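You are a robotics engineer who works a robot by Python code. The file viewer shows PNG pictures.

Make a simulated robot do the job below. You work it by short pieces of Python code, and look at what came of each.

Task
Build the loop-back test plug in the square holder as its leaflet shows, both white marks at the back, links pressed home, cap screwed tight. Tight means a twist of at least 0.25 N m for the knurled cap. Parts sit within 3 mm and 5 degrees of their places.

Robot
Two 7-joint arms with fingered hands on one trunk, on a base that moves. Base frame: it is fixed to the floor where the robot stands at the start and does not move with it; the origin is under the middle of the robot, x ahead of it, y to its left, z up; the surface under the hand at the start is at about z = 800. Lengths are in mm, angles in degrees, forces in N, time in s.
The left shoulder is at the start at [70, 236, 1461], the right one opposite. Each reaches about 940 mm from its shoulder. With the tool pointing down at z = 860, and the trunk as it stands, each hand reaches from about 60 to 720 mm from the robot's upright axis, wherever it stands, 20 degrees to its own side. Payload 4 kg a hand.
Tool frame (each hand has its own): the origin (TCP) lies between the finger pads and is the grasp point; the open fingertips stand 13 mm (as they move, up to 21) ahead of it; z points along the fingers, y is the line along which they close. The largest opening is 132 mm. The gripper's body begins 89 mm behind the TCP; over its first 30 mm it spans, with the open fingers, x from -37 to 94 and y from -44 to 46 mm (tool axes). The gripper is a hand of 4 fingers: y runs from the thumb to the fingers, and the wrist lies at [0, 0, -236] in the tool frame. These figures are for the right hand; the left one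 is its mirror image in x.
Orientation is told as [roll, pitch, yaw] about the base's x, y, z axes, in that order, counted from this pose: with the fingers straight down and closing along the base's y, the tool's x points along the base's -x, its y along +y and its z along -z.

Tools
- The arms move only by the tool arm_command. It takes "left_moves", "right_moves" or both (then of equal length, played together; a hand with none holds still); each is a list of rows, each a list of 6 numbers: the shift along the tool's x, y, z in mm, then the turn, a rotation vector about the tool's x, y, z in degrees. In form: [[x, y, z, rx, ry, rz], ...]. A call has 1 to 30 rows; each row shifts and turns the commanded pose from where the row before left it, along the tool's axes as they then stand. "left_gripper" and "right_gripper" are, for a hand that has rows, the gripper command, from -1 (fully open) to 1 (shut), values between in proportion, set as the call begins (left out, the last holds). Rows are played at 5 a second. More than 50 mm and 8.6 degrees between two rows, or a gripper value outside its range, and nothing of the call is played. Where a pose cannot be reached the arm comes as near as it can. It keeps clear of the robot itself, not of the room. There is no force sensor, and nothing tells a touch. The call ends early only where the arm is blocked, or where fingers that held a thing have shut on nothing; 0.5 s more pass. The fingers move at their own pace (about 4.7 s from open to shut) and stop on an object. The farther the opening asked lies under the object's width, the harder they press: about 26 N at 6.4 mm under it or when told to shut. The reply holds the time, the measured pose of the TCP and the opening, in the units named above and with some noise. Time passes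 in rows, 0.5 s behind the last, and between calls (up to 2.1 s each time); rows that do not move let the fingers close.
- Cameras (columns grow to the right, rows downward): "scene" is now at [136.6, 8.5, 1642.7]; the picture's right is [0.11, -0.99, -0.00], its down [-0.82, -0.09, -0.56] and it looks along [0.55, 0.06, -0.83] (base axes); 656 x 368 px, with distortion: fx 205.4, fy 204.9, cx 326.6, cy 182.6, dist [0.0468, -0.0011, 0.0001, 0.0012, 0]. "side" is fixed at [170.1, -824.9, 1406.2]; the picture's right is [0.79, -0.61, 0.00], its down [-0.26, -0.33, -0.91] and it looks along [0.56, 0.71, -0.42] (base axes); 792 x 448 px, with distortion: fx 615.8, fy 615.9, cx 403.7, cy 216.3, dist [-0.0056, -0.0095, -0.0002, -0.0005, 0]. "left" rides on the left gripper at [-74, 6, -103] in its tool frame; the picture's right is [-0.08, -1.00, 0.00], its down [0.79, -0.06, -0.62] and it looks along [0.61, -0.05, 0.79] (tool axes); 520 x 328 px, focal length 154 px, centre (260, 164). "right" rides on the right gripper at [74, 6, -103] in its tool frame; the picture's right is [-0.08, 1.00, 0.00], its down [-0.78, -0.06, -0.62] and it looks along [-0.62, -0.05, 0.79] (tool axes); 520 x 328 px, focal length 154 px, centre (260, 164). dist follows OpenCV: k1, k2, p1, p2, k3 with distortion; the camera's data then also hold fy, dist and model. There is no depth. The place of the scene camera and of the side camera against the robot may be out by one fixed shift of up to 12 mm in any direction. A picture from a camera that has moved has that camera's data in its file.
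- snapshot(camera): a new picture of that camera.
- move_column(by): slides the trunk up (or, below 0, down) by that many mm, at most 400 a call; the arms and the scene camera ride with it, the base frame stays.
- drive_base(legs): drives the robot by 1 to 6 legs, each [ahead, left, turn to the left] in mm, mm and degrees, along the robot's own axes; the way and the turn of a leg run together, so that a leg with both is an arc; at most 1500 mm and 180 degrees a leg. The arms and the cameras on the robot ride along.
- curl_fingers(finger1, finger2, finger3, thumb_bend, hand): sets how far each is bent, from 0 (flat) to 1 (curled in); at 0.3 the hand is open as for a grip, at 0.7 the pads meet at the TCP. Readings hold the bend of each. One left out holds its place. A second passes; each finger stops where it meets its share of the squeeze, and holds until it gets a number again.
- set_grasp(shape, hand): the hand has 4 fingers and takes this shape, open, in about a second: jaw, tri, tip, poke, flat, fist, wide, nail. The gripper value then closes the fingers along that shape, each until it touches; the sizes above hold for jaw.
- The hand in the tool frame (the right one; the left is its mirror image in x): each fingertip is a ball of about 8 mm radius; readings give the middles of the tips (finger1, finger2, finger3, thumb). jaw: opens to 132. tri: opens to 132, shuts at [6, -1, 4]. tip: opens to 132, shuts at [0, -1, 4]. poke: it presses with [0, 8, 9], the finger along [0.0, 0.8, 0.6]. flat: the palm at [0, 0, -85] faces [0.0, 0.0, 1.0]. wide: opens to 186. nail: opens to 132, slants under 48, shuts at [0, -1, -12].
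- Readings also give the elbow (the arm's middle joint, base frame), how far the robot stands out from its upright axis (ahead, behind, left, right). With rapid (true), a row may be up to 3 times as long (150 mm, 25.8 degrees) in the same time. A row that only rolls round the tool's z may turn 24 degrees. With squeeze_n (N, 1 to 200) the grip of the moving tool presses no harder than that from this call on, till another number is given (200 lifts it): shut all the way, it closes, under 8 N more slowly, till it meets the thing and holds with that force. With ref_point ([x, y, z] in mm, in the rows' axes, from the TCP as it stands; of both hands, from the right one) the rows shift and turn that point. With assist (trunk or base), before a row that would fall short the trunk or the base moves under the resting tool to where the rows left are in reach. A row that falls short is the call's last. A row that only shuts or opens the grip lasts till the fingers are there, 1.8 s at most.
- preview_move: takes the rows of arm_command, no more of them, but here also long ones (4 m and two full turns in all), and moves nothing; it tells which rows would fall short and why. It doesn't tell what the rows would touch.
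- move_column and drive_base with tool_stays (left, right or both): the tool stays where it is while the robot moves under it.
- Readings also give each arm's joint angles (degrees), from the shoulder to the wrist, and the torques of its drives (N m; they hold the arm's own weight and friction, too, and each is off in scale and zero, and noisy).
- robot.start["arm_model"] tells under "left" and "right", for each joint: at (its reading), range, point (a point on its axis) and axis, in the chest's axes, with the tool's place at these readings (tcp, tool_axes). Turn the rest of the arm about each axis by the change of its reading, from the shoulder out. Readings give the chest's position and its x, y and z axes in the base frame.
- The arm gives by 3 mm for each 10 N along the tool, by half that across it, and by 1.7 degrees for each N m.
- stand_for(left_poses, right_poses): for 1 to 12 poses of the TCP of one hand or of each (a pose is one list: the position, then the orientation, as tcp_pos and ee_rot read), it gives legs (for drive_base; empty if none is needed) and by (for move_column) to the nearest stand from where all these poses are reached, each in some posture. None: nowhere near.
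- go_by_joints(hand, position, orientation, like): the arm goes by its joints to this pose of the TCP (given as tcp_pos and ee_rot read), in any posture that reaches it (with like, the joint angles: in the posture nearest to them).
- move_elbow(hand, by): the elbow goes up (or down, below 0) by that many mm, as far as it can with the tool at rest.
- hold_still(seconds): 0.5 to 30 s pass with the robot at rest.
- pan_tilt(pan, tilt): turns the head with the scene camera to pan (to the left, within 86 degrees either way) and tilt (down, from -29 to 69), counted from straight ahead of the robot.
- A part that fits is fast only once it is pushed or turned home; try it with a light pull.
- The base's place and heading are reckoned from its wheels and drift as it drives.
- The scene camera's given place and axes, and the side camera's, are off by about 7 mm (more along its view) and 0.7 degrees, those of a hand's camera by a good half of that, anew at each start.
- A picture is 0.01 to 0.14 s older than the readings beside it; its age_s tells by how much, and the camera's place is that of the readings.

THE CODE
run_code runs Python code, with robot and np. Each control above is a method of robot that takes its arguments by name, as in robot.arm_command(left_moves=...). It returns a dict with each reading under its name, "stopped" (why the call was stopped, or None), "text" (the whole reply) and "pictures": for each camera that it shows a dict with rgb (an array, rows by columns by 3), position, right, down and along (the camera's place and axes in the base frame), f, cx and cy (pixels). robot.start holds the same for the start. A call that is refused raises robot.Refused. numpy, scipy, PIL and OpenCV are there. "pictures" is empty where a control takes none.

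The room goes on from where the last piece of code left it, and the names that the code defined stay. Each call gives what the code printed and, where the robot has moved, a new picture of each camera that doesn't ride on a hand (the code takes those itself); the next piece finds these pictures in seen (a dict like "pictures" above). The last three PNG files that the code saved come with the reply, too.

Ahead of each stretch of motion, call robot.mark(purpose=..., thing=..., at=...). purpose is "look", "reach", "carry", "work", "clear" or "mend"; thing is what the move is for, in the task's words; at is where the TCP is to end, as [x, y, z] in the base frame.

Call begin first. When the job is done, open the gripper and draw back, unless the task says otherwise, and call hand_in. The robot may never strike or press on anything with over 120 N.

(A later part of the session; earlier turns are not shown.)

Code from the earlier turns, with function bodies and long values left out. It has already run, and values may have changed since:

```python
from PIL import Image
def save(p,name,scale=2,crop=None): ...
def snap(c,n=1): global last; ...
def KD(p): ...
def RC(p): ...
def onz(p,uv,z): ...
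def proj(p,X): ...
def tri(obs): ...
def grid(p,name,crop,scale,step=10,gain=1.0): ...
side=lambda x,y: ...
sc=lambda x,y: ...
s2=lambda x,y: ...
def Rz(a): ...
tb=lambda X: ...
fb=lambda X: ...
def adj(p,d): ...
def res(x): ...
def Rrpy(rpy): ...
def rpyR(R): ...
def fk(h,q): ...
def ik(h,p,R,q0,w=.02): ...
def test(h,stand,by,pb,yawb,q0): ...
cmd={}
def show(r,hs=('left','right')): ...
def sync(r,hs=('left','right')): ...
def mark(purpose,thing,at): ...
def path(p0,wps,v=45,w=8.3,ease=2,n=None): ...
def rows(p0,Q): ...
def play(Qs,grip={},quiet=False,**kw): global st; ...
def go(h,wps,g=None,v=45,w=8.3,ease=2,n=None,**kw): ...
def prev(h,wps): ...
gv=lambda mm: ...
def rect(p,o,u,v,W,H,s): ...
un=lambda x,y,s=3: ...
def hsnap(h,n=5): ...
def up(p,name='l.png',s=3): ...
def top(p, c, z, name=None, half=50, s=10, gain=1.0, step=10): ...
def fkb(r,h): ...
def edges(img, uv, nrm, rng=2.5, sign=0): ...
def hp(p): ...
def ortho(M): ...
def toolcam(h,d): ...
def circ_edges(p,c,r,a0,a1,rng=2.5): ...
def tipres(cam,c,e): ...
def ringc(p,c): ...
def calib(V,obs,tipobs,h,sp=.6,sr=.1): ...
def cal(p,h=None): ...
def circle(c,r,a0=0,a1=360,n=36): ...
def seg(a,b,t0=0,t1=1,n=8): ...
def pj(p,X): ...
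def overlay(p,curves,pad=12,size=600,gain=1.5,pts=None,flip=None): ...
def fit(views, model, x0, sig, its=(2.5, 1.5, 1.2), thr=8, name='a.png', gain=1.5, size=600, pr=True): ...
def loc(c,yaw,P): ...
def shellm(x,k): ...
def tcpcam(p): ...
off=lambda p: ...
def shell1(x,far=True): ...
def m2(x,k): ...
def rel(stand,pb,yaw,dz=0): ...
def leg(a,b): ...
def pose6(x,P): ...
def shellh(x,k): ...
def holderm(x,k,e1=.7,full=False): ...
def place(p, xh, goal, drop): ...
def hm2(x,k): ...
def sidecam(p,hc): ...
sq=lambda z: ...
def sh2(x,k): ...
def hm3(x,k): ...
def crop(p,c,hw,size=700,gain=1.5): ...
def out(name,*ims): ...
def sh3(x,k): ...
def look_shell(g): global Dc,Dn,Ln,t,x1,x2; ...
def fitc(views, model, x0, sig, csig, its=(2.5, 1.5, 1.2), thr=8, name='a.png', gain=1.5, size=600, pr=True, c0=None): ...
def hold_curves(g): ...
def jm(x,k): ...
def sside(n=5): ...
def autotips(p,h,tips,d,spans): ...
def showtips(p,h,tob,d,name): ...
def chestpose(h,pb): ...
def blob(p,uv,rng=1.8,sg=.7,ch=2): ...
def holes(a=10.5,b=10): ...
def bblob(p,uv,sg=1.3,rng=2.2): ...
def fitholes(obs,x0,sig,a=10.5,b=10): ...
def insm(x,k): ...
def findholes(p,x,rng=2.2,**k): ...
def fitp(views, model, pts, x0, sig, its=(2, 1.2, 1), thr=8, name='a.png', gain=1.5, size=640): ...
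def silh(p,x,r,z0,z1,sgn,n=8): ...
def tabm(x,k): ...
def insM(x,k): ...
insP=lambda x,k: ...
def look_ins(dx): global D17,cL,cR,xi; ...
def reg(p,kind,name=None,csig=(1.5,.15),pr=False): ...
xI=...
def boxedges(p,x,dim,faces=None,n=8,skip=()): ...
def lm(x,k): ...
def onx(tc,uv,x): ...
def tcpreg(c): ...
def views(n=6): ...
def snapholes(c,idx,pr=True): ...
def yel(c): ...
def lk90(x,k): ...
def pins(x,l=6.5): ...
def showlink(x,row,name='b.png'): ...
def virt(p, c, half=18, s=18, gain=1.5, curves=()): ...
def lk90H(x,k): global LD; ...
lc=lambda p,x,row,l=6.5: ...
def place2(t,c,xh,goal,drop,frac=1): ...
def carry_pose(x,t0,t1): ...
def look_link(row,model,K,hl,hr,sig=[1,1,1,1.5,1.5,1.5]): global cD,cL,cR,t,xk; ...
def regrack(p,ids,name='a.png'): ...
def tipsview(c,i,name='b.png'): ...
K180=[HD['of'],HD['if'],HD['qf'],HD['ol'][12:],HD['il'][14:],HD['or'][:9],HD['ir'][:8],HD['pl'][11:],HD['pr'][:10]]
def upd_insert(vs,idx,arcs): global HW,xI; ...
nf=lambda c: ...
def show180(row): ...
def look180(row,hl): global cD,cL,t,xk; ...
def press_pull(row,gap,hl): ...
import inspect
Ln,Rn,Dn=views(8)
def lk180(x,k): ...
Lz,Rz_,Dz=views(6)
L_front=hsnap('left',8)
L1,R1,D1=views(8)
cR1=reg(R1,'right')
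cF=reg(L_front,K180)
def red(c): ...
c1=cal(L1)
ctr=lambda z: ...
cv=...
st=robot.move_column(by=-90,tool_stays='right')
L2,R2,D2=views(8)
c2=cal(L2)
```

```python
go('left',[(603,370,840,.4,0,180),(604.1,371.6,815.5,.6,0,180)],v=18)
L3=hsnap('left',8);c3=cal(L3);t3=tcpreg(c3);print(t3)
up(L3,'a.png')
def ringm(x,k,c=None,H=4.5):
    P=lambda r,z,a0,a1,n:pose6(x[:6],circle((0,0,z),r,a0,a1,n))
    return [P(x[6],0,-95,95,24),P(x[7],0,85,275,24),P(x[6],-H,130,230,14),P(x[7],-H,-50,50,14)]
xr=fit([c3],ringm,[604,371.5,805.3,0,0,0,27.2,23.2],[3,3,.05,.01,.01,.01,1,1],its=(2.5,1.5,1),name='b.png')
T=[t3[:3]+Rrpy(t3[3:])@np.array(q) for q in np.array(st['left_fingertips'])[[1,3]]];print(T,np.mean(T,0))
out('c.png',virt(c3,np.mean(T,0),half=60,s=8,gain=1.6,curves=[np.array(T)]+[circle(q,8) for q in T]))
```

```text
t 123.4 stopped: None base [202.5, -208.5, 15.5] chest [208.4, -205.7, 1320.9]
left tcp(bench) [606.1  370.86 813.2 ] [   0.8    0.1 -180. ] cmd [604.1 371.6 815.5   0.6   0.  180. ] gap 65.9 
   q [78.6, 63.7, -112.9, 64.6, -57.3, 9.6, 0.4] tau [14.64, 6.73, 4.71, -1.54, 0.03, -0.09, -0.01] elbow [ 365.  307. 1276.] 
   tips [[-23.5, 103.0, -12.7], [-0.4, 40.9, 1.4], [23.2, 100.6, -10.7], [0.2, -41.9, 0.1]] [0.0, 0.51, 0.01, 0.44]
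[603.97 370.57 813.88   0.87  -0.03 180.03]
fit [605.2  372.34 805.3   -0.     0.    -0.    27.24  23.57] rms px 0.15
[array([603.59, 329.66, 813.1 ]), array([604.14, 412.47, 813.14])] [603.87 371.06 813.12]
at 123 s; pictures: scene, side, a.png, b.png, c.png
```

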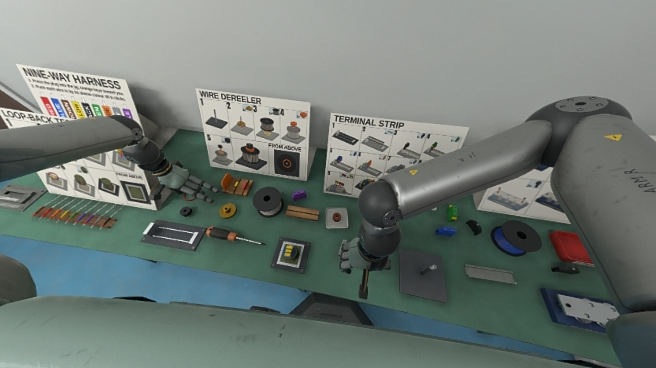

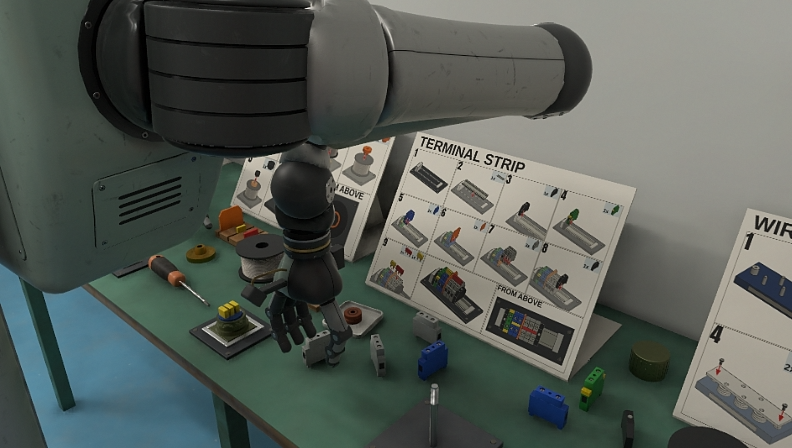

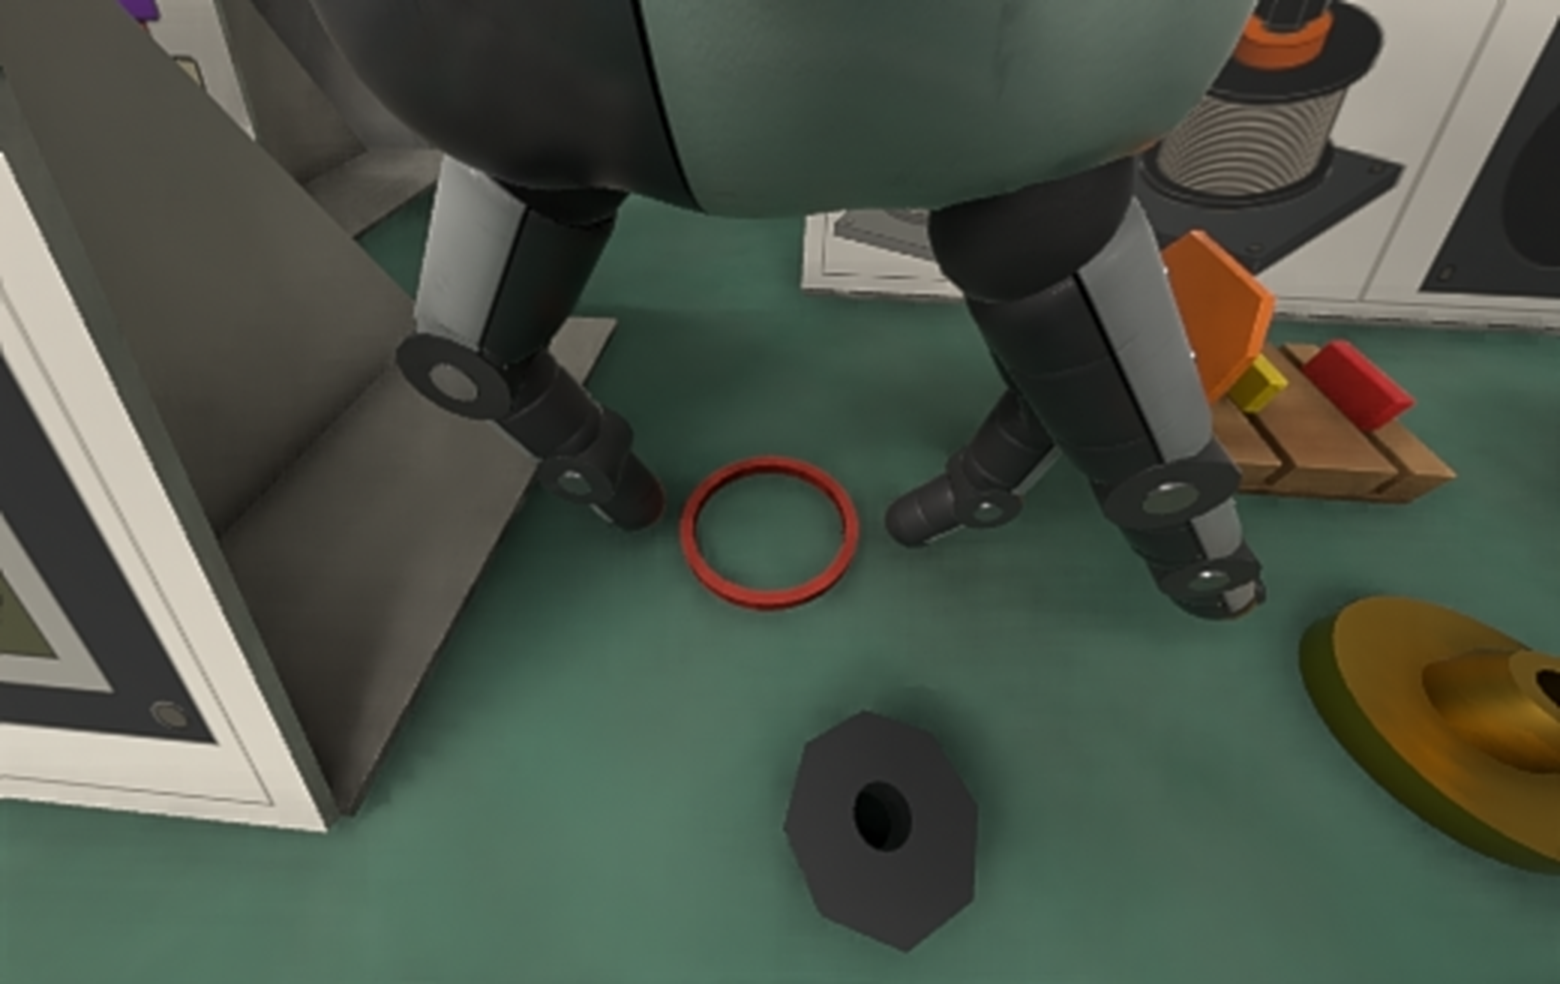

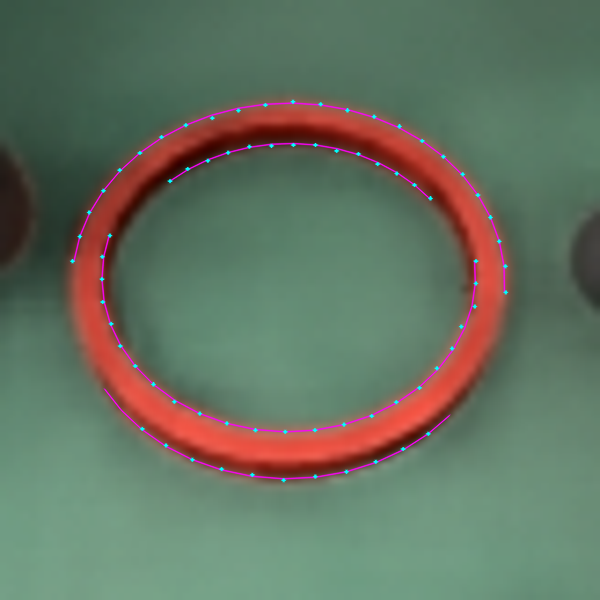

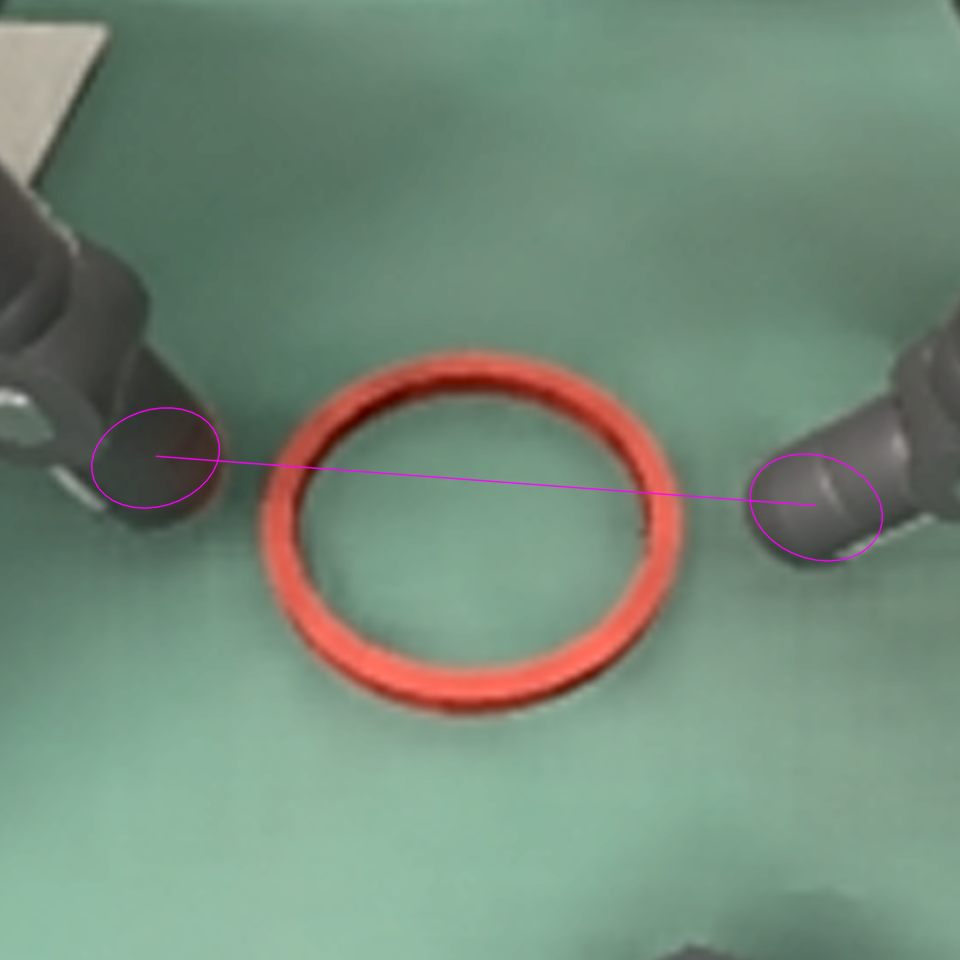

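```python
tg=cmd['left']+[1.5,1.1,-6,0,0,0]
go('left',[tg],v=6)
L4=hsnap('left',6);c4=cal(L4);t4=tcpreg(c4);print(t4)
xr=fit([c4],ringm,xr,[3,3,3,.01,.01,.01,.01,.01],its=(2.5,1.5,1),name=None)
print('ring - tcp',xr[:3]-t4[:3])
if np.abs(xr[:2]-t4[:2]-[-.3,.6]).max()<1.3:
    play({'left':np.array([tg]*5)},{'left':1},squeeze_n=6)
L5=hsnap('left',6);c5=cal(L5);t5=tcpreg(c5);print(t5)
xr=fit([c5],ringm,xr,[3,3,3,.01,.01,.01,.01,.01],its=(2.5,1.5,1),name=None)
print('ring - tcp',xr[:3]-t5[:3])
out('c.png',virt(c5,xr[:3],half=60,s=8,gain=1.6))
```

```text
t 124.4 stopped: None base [202.4, -208.5, 15.5] chest [207.8, -206.9, 1321.7]
left tcp(bench) [606.6 372.4 808.9] [   0.5    0.3 -179.6] cmd [605.6 372.7 809.5   0.6   0.  180. ] gap 65.2 
   q [77.9, 63.0, -112.9, 63.6, -56.7, 9.6, 0.5] tau [12.85, 4.58, 4.03, -2.36, 0.39, 0.03, -0.04] elbow [ 367.  305. 1270.] 
   tips [[-23.5, 103.0, -12.7], [-0.4, 40.9, 1.4], [23.2, 100.6, -10.7], [-0.1, -42.4, -1.1]] [0.0, 0.51, 0.01, 0.43]
[605.34 370.14 808.89   0.45   0.1  180.23]
fit [604.97 370.84 803.33  -0.     0.    -0.    27.24  23.57] rms px 0.15
ring - tcp [-0.37  0.7  -5.56]
t 128.5 stopped: None base [202.5, -208.5, 15.5] chest [207.8, -206.4, 1320.3]
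left tcp(bench) [606.88 372.24 807.4 ] [   0.8    0.1 -180. ] cmd [605.6 372.7 809.5   0.6   0.  180. ] gap 0.0 
   q [77.7, 62.9, -112.9, 63.3, -56.5, 10.0, 0.3] tau [14.62, 6.47, 4.49, -1.91, -0.07, 0.02, 0.02] elbow [ 369.  302. 1271.] 
   tips [[-22.4, 94.4, -5.4], [-0.2, 4.1, -11.1], [23.6, 95.3, -6.8], [-0.8, -9.7, -11.7]] [0.1, 0.76, 0.09, 0.88]
[605.31 371.21 806.54   0.75   0.16 180.04]
fit [605.44 372.28 802.47  -0.     0.     0.    27.24  23.57] rms px 0.23
ring - tcp [ 0.14  1.07 -4.07]
at 128 s; pictures: scene, side, c.png
```

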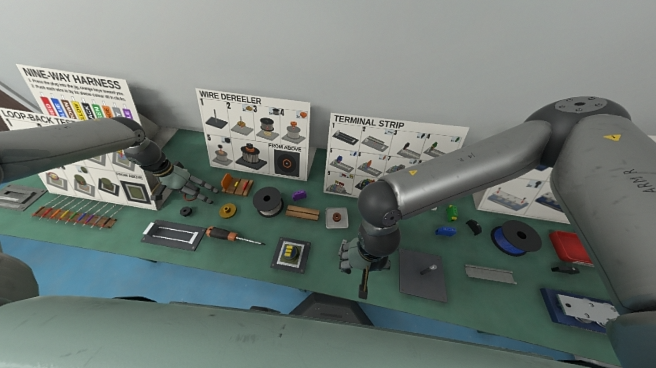

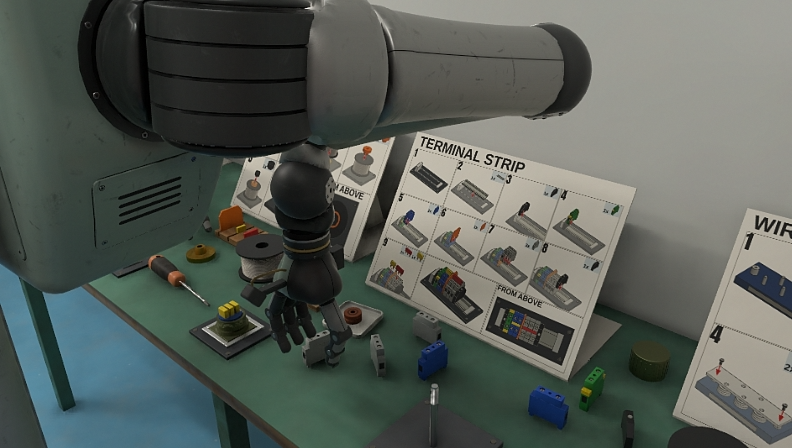

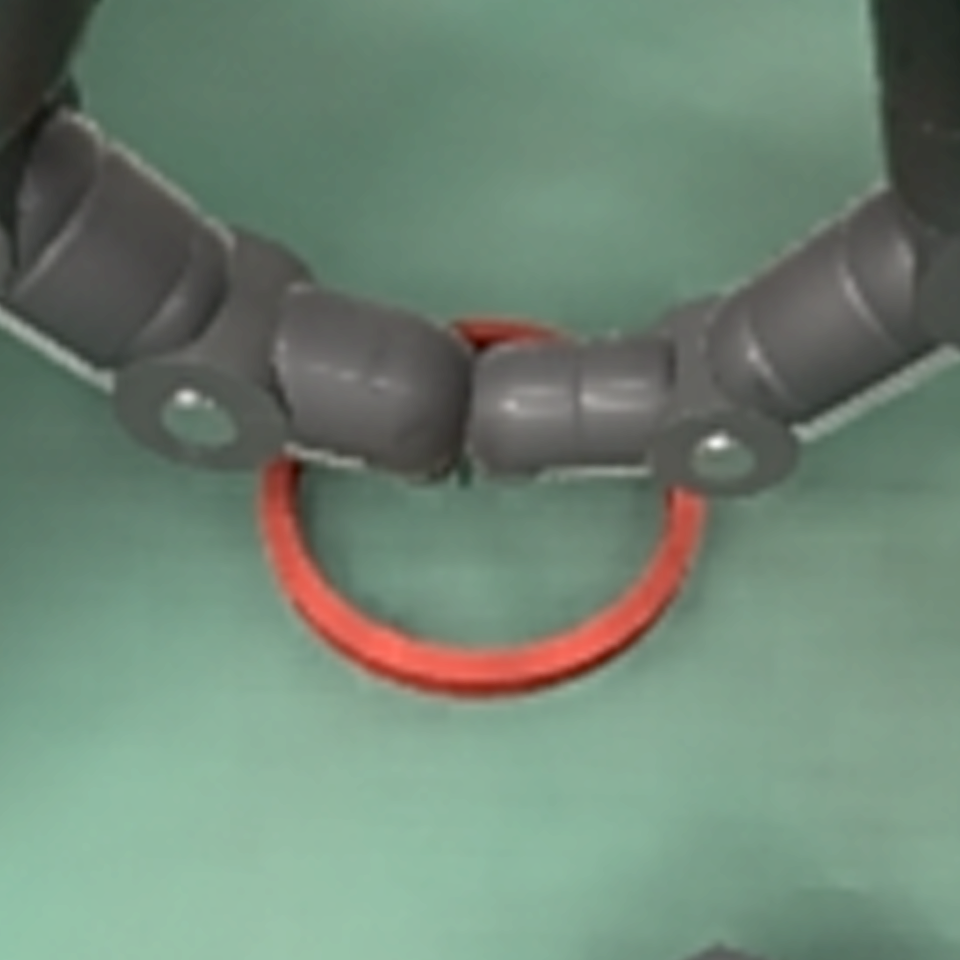

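```python
print([onz(c3,un(*u),802) for u in ((220,535),(395,360),(355,812),(615,322))])
mark('mend','O-ring',np.array([605.5,372,813]))
go('left',[(605.6,368,824,180)],v=10)
st=robot.set_grasp(shape='tip',hand='left');show(st,['left'])
go('left',[(605.6,372.4,819.5,180)],g=gv(63),n=11,squeeze_n=14)
L6=hsnap('left',8);c6=cal(L6);t6=tcpreg(c6);print(t6)
xr=fit([c6],ringm,np.r_[605.2,372,805,xr[3:]],[3,3,3,.01,.01,.01,.01,.01],its=(2.5,1.5,1),name=None)
T=[t6[:3]+Rrpy(t6[3:])@np.array(q) for q in np.array(st['left_fingertips'])[[1,3]]];print(T,np.mean(T,0)-xr[:3])
out('c.png',virt(c6,np.mean(T,0),half=60,s=8,gain=1.6,curves=[np.array(T)]+[circle(q,8) for q in T]))
```

```text
[array([474.17, 641.78, 802.  ]), array([561.3 , 657.76, 802.  ]), array([428.42, 545.76, 802.  ]), array([613.89, 582.75, 802.  ])]
t 129.7 stopped: None base [202.5, -208.5, 15.5] chest [207.8, -206.5, 1320.3]
left tcp(bench) [607.93 366.13 821.9 ] [   0.2    0.  -179.9] cmd [605.6 368.  824.    0.    0.  180. ] gap 0.0 
   q [79.7, 64.4, -112.3, 66.7, -58.8, 8.0, 1.2] tau [14.3, 5.71, 4.94, -1.66, -0.08, 0.01, -0.03] elbow [ 363.  308. 1278.] 
   tips [[-23.5, 92.4, -4.9], [-0.2, 4.1, -11.1], [23.1, 91.2, -2.2], [-0.1, -10.6, -13.4]] [0.11, 0.76, 0.14, 0.89]
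t 130.6 stopped: None base [202.5, -208.5, 15.5] chest [207.8, -206.4, 1320.3]
left tcp(bench) [608.01 366.01 821.7 ] [   0.2    0.  -179.9] cmd [605.6 368.  824.    0.    0.  180. ] gap 124.8 
   q [79.6, 64.4, -112.3, 66.7, -58.8, 8.0, 1.2] tau [14.15, 5.38, 4.96, -1.75, -0.07, -0.02, -0.01] elbow [ 363.  308. 1278.] 
   tips [[-24.3, 96.1, -6.0], [0.0, 73.2, 5.8], [23.1, 102.3, -11.8], [-0.2, -71.6, 4.7]] [0.07, 0.3, 0.02, 0.33]
t 134.6 stopped: None base [202.5, -208.5, 15.5] chest [207.8, -206.4, 1320.3]
left tcp(bench) [607.02 371.91 817.4 ] [   0.2    0.  -179.9] cmd [605.6 372.4 819.5   0.    0.  180. ] gap 63.4 
   q [79.0, 63.8, -112.4, 64.8, -58.2, 8.9, 0.3] tau [14.19, 5.51, 4.71, -1.66, -0.07, 0.0, 0.02] elbow [ 363.  307. 1276.] 
   tips [[-23.3, 102.1, -11.2], [0.5, 39.3, 4.7], [23.0, 101.2, -10.3], [0.1, -41.8, 3.1]] [0.01, 0.51, 0.02, 0.5]
[606.1  372.06 817.15   0.39  -0.08 180.15]
fit [605.55 372.9  803.99  -0.     0.    -0.    27.24  23.57] rms px 0.19
[array([606.69, 332.73, 812.72]), array([606.09, 413.84, 813.77])] [0.84 0.38 9.26]
at 135 s; pictures: scene, side, c.png
```

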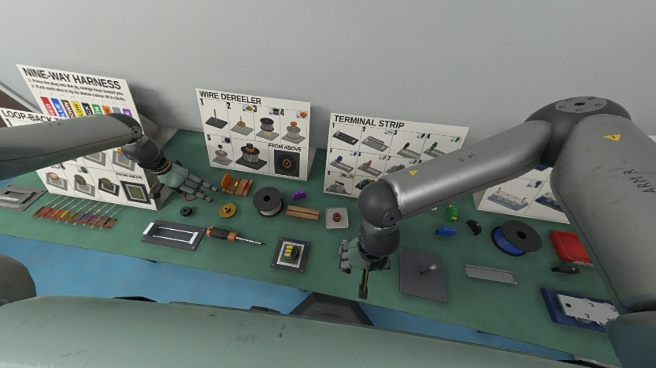

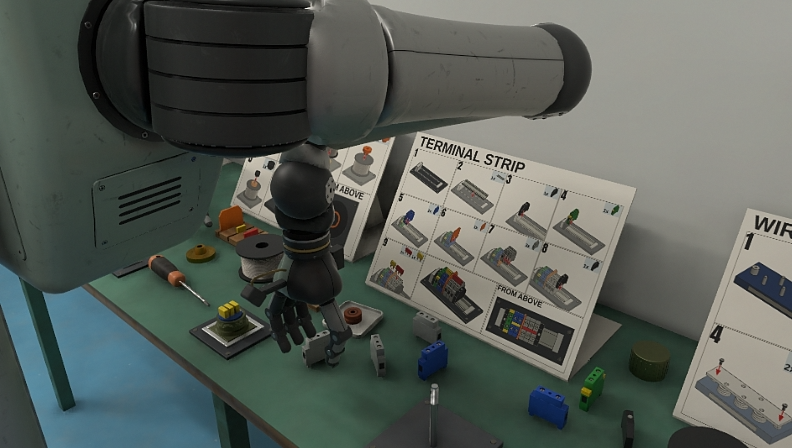

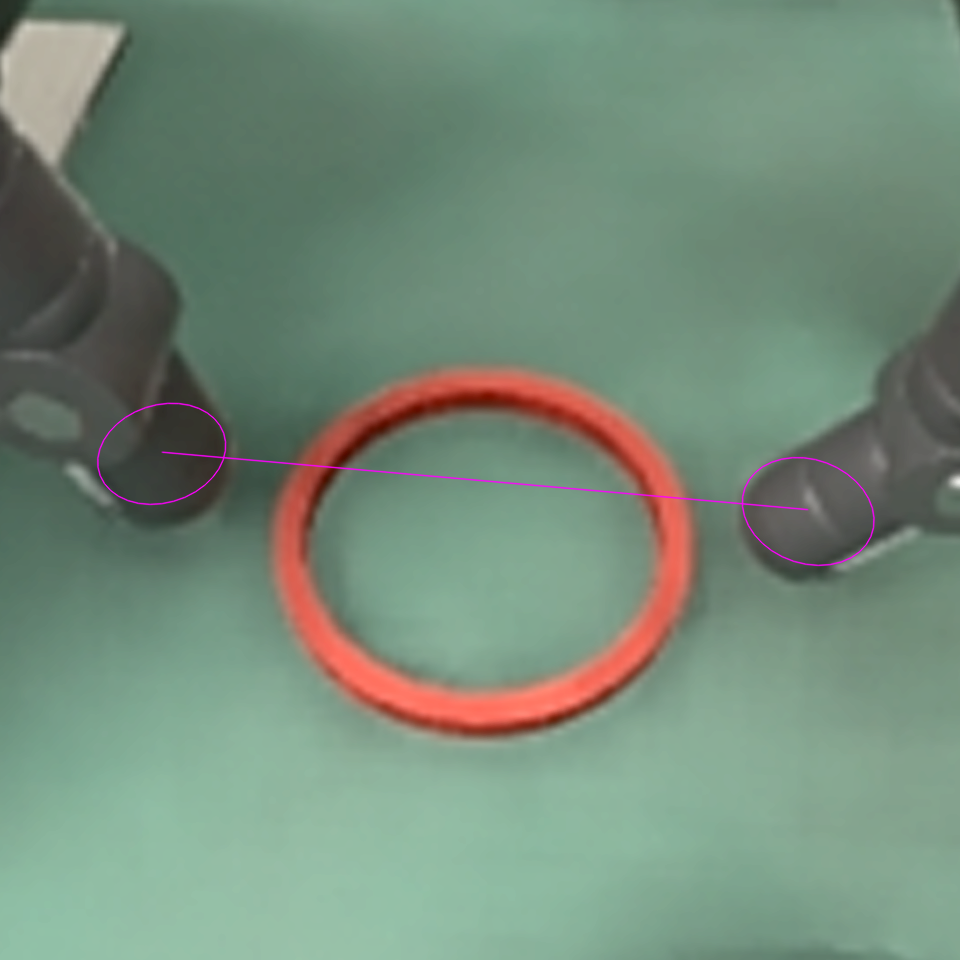

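```python
tg=np.array([605.4,372.2,813.0,0,0,180])
go('left',[tg],v=6)
play({'left':np.array([tg]*2)},{'left':gv(44)},squeeze_n=8)
L5=hsnap('left',6);c5=cal(L5);t5=tcpreg(c5);print(t5)
xr=fit([c5],ringm,xr,[3,3,3,.01,.01,.01,.01,.01],its=(2.5,1.5,1),name=None)
print('ring - tcp',xr[:3]-t5[:3])
out('c.png',virt(c5,xr[:3],half=60,s=8,gain=1.6))
```

```text
t 135.5 stopped: None base [202.4, -208.5, 15.5] chest [208.6, -206.2, 1320.9]
left tcp(bench) [607.09 372.3  813.8 ] [   0.4    0.  -179.8] cmd [605.4 372.2 813.    0.    0.  180. ] gap 63.6 
   q [78.2, 63.3, -112.4, 63.7, -57.6, 9.4, 0.0] tau [12.4, 4.32, 3.94, -1.81, 0.18, 0.08, -0.04] elbow [ 368.  306. 1273.] 
   tips [[-23.3, 102.1, -11.2], [0.5, 39.3, 4.7], [23.0, 101.2, -10.3], [0.1, -41.8, 3.1]] [0.01, 0.51, 0.02, 0.51]
t 137.8 stopped: None base [202.5, -208.4, 15.5] chest [208.8, -205.8, 1320.8]
left tcp(bench) [607.13 372.5  813.9 ] [   0.2    0.1 -179.7] cmd [605.4 372.2 813.    0.    0.  180. ] gap 46.0 
   q [78.3, 63.4, -112.4, 64.2, -57.6, 8.9, 0.3] tau [11.84, 3.94, 3.94, -0.64, -0.17, 0.76, -0.02] elbow [ 368.  308. 1273.] 
   tips [[-23.0, 91.0, -4.2], [-0.5, 27.8, 5.0], [23.4, 90.4, -2.3], [-1.2, -33.3, 3.0]] [0.13, 0.58, 0.12, 0.55]
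[606.08 372.94 813.81   0.1    0.09 180.13]
fit [605.36 375.52 804.16  -0.     0.    -0.    27.24  23.57] rms px 0.18
ring - tcp [-0.72  2.58 -9.65]
at 138 s; pictures: scene, side, c.png
```

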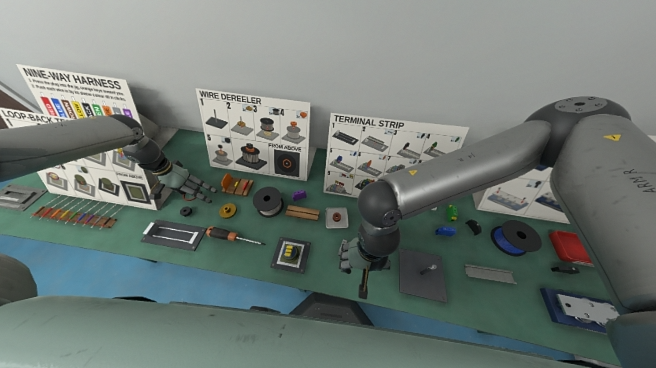

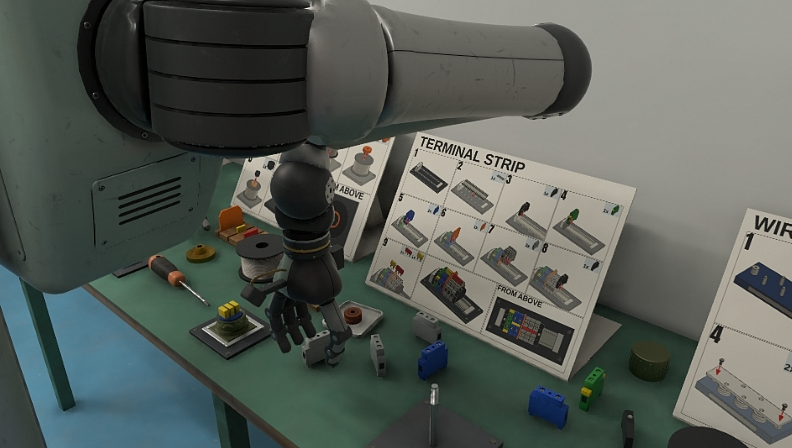

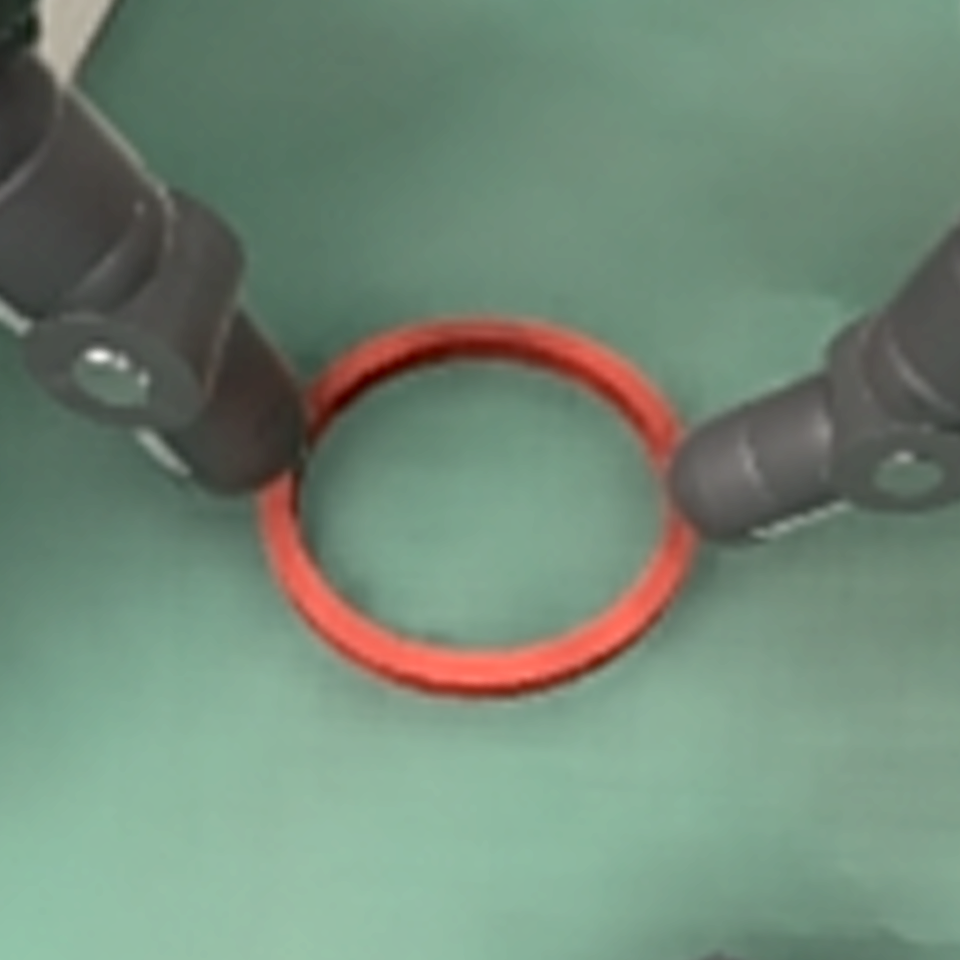

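```python
mark('carry','O-ring',np.array([454.5,-72.5,830]))
play({'left':np.array([tg+[0,0,z,0,0,0] for z in (2,5,10,16,20)])})
L5=hsnap('left',6);c5=cal(L5);t5=tcpreg(c5);print(t5)
out('c.png',virt(c5,t5[:3]-[0,0,10],half=60,s=8,gain=1.6))
```

```text
STOPPED time: 139.0
left_tcp_pos: [524.2, 479.5, 828.9]
left_ee_rot: [0.4, 0.0, -168.9]
left_finger_gap: 44.2
left_shape: tip
left_bend: [0.04, 0.57, 0.05, 0.57]
left_fingertips: [[-23.1, 100.2, -9.8], [0.1, 29.3, 5.3], [23.7, 97.8, -9.2], [0.7, -31.4, 3.7]]
left_joint angles: [80.1, 64.9, -111.8, 66.4, -59.7, 8.1, 0.3]
left_joint torques: [14.24, 5.17, 4.89, -1.83, -0.14, -0.03, -0.01]
left_elbow: [295.4, 375.2, 1282.3]
right_tcp_pos: [493.7, -200.2, 887.9]
right_ee_rot: [0.2, 0.2, 11.2]
right_finger_gap: 52.2
right_shape: jaw
right_bend: [0.54, 0.54, 0.54, 0.54]
right_fingertips: [[22.6, 34.2, 4.6], [0.7, 34.4, 5.1], [-22.8, 34.0, 4.0], [-0.1, -35.8, 2.7]]
right_joint angles: [83.8, 17.2, -112.0, 132.3, -75.8, -20.3, 117.8]
right_joint torques: [19.11, -0.37, 7.53, 3.64, 0.02, 0.01, 0.01]
right_elbow: [681.3, -400.8, 1274.3]
left joints allow a turn about the tool's z of: [180.0, -180.0]
trunk travel left (down, up): [-801.0, 139.0]
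robot x, y, heading: [202.5, -208.5, 15.5]
stands out: [531.0, 288.0, 652.0, 387.0]
chest position: [208.9, -205.5, 1320.3]
chest axes: [[0.9646, 0.2637, -0.0031], [-0.2637, 0.9646, -0.0016], [0.0026, 0.0024, 1.0]]
head pan, tilt: [6.5, 56.0]
stopped in row 5 (left hand): the held thing left the tool; the commanded pose is now the measured one
t 139.0 stopped: stopped in row 5 (left hand): the held thing left the tool; the commanded pose is now the measured one base [202.5, -208.5, 15.5] chest [208.9, -205.5, 1320.3]
left tcp(bench) [606.06 370.67 828.9 ] [   0.4    0.  -179.9] cmd [606.06 370.67 828.9    0.4    0.   180.1 ] gap 44.2 
   q [80.1, 64.9, -111.8, 66.4, -59.7, 8.1, 0.3] tau [14.24, 5.17, 4.89, -1.83, -0.14, -0.03, -0.01] elbow [ 362.  312. 1282.] 
   tips [[-23.1, 100.2, -9.8], [0.1, 29.3, 5.3], [23.7, 97.8, -9.2], [0.7, -31.4, 3.7]] [0.04, 0.57, 0.05, 0.57]
[605.83 371.92 828.88   0.35   0.01 180.14]
at 139 s; pictures: scene, side, c.png
```

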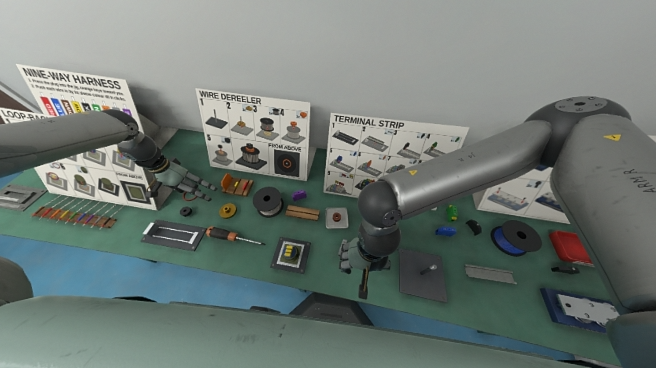

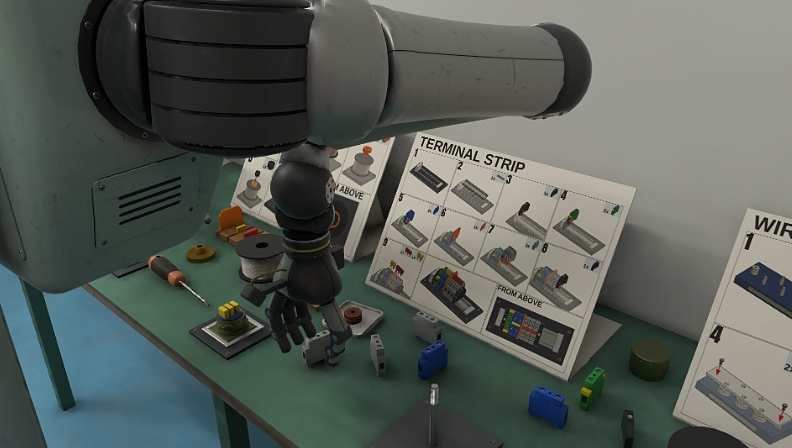

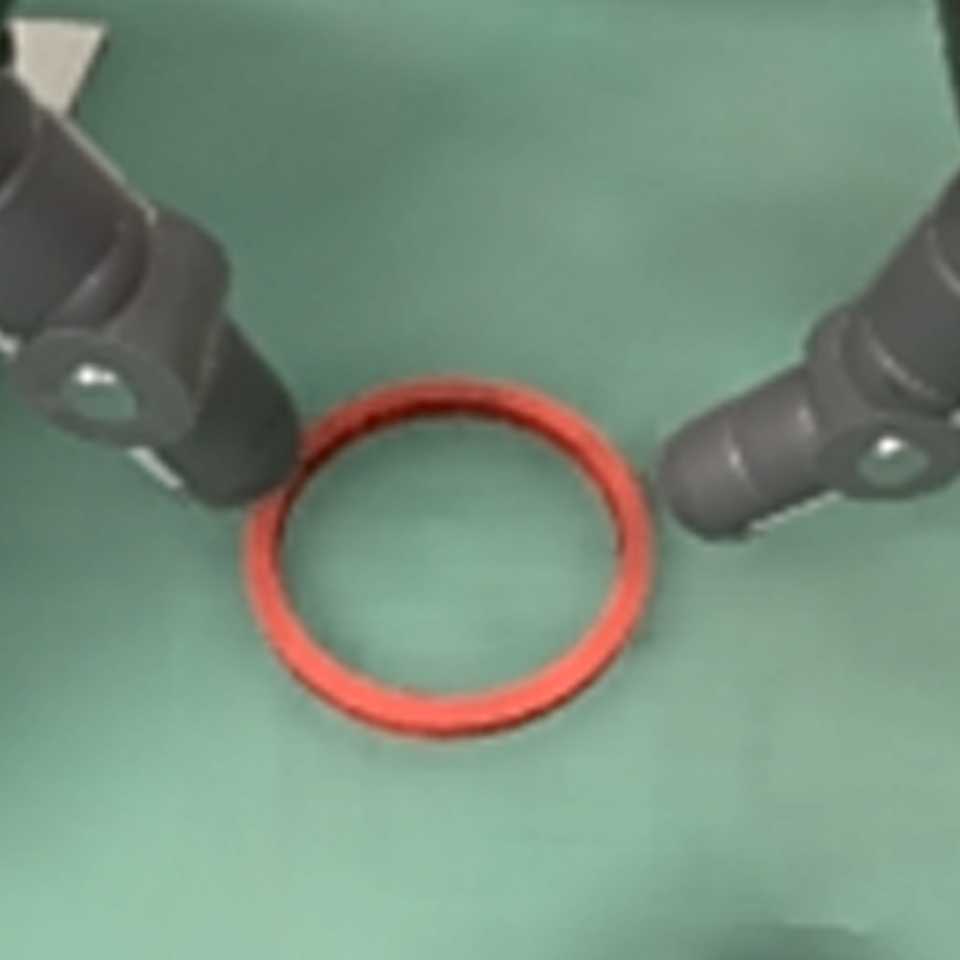

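```python
def zc(p,u,hw,size=520,g=2.2,flip=True):
    x0,y0=int(u[0]-hw),int(u[1]-hw)
    im=np.clip(255*(p['rgb']/255.*g)**.8,0,255).astype(np.uint8)
    im=np.array(Image.fromarray(im).crop((x0,y0,x0+2*hw,y0+2*hw)).resize((size,size),Image.LANCZOS))
    return np.ascontiguousarray(im[::-1,::-1]) if flip else im
print(un(1420,600))
A=[zc(L_front,un(1420,590),35),zc(L5,un(690,500),22),zc(L5,un(870,515),22)]
B=[zc(L3,un(620,495),22),zc(L3,un(935,515),22),zc(L_front,un(535,500),22)]
C=[zc(L_front,un(1025,530),22),zc(L_front,un(1215,585),26),zc(R1,un(905,510),22)]
Image.fromarray(np.vstack([np.hstack(A),np.hstack(B),np.hstack(C)])).save('a.png')
up(Rz_,'b.png')
```

```text
(46.166666666666686, 127.5)
at 139 s; pictures: a.png, b.png
```

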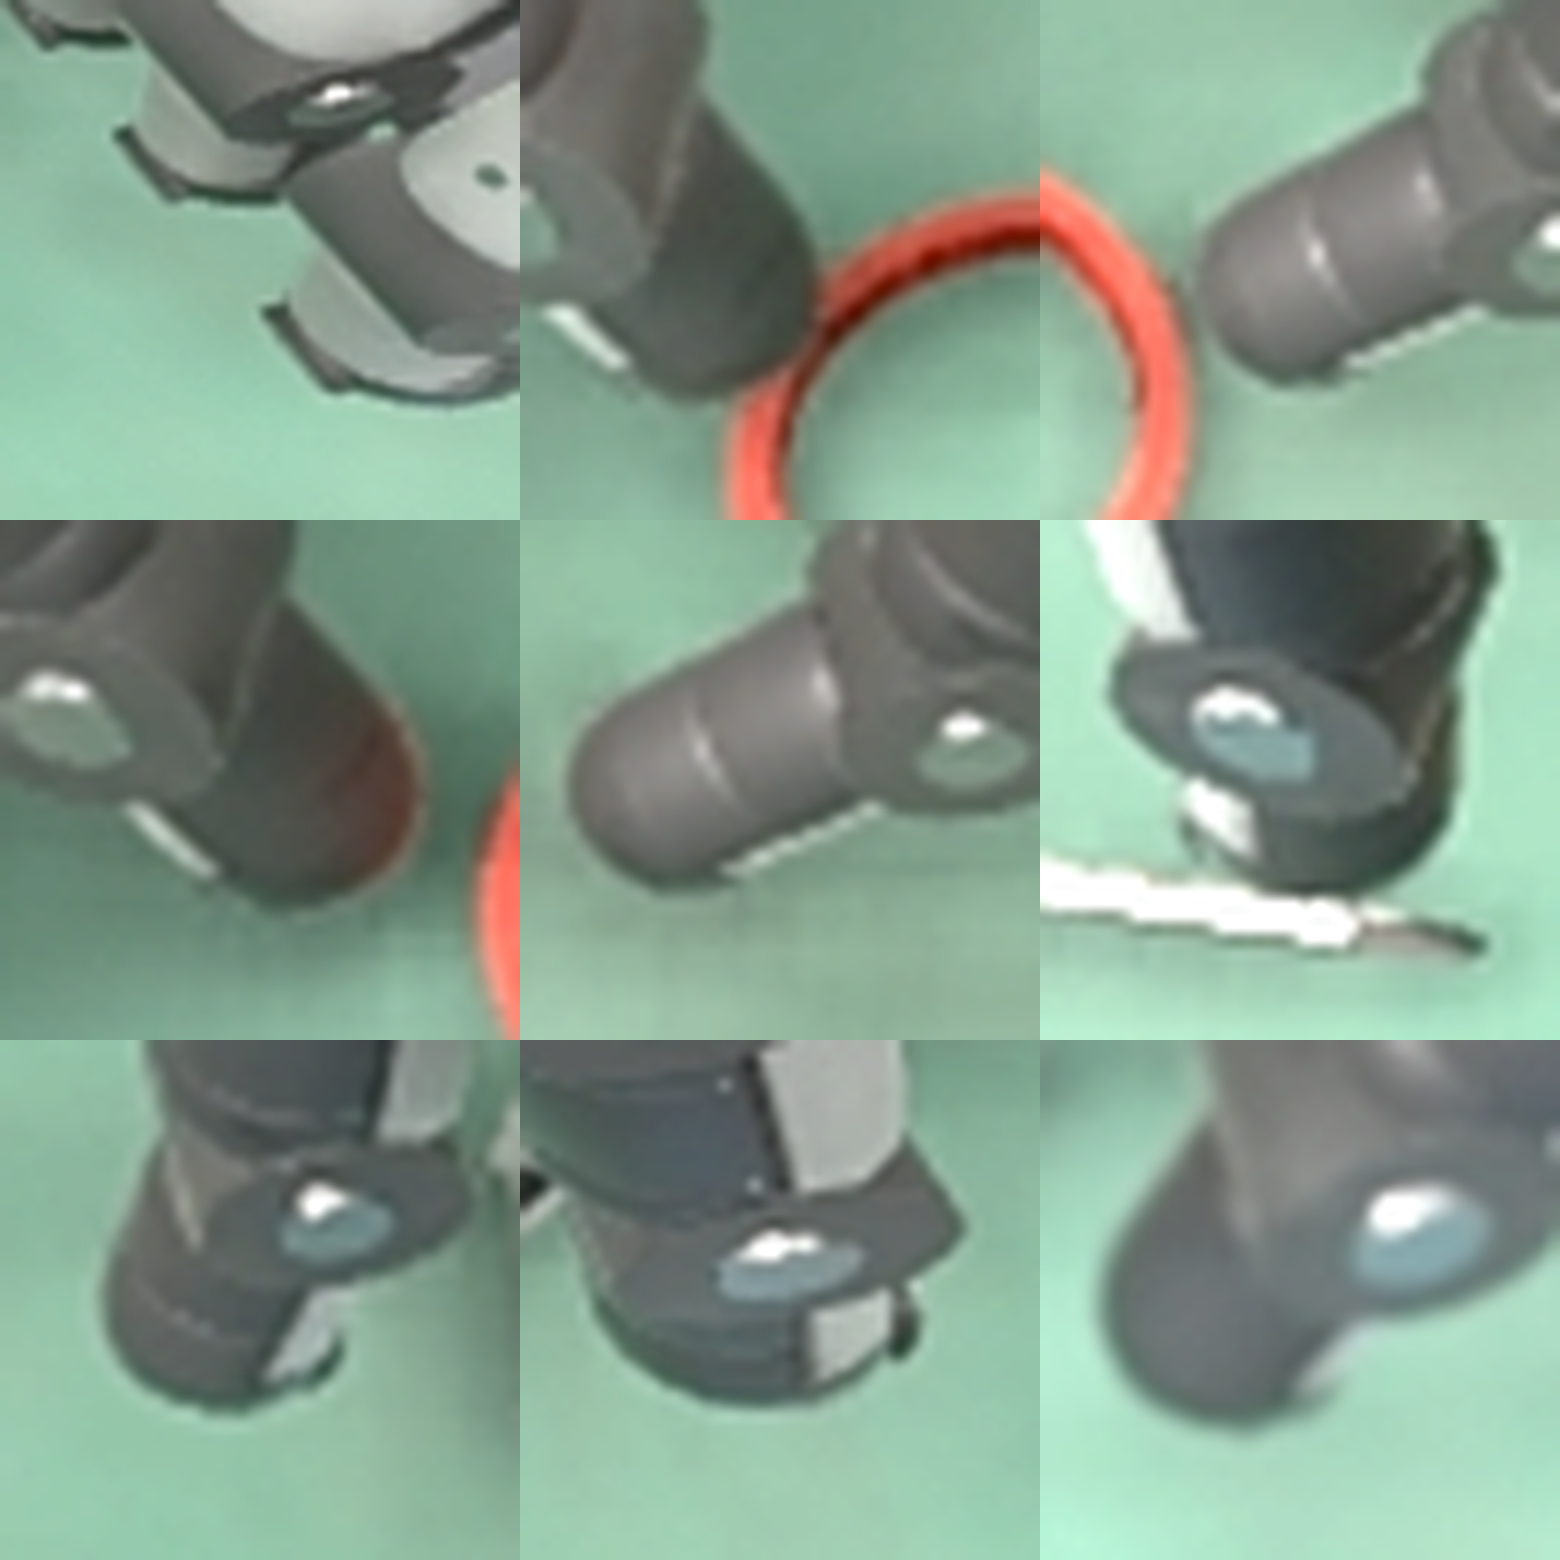

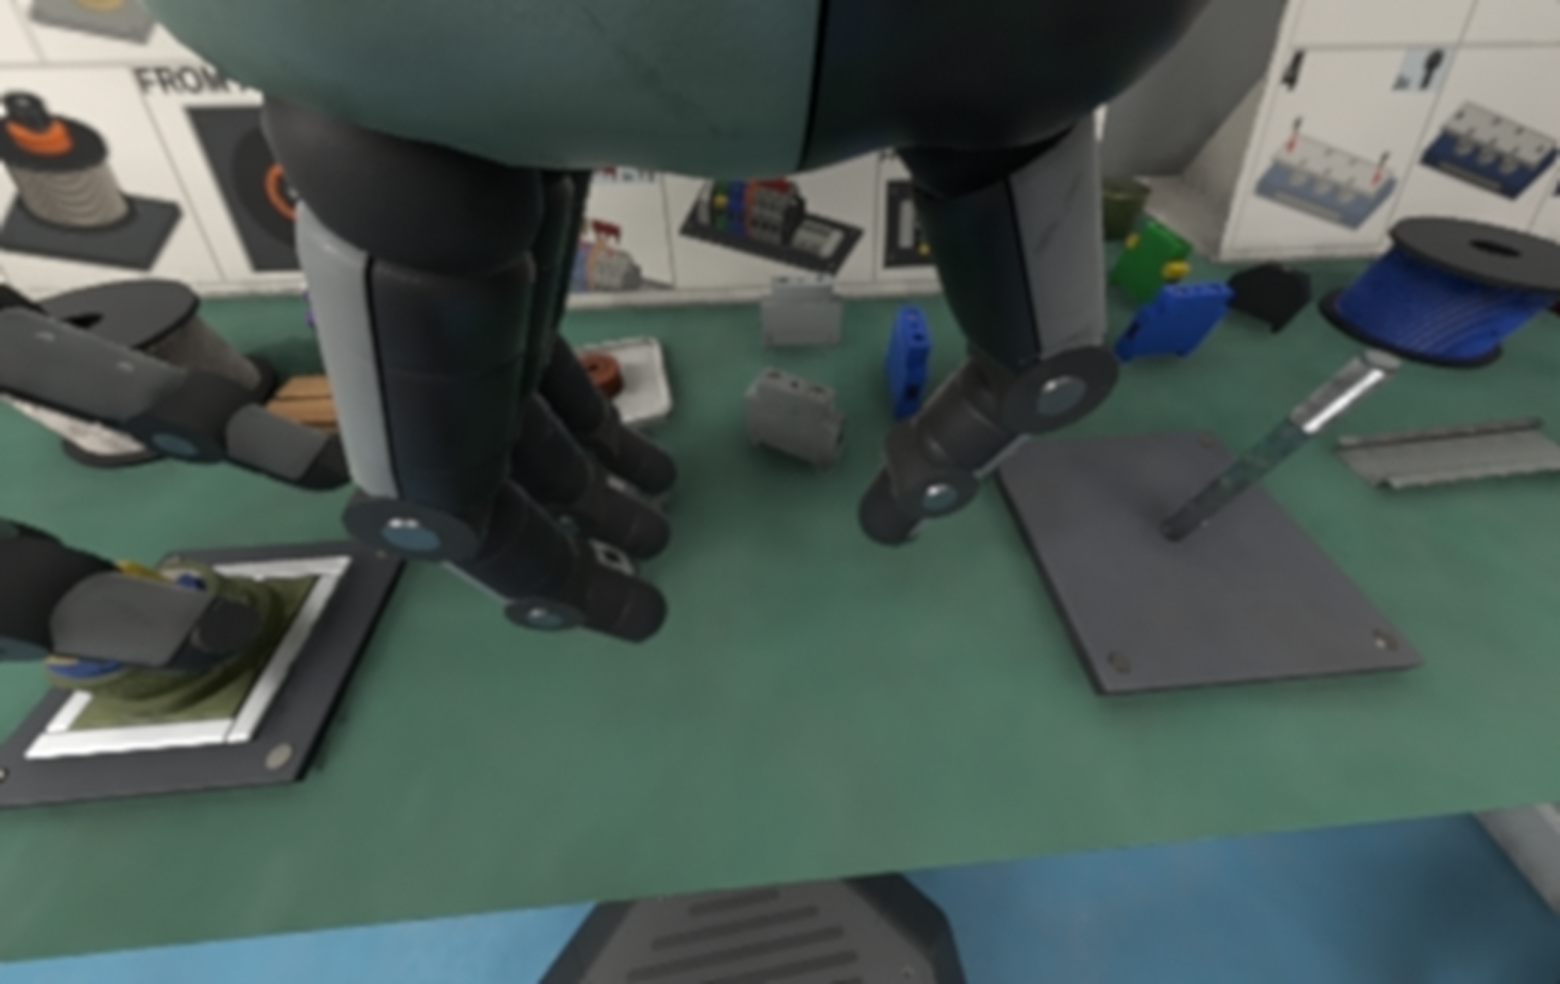

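```python
A=[zc(Rz_,un(200,625),32,g=2.8),zc(Rz_,un(305,455),26,g=2.8)]
Rn_=Rn
up(Rn_,'b.png')
def dz(p,u,hw=20): return zc(p,u,hw,g=2.5,flip=False)
Dq=sside(10)
A.append(dz(Dq,(335,358),16))
B=[dz(Dq,(298,340),24),dz(Dz,(255,315),24),dz(Dn,(250,325),24)]
Image.fromarray(np.vstack([np.hstack(A),np.hstack(B)])).save('a.png')
```

```text
at 139 s; pictures: b.png, a.png
```

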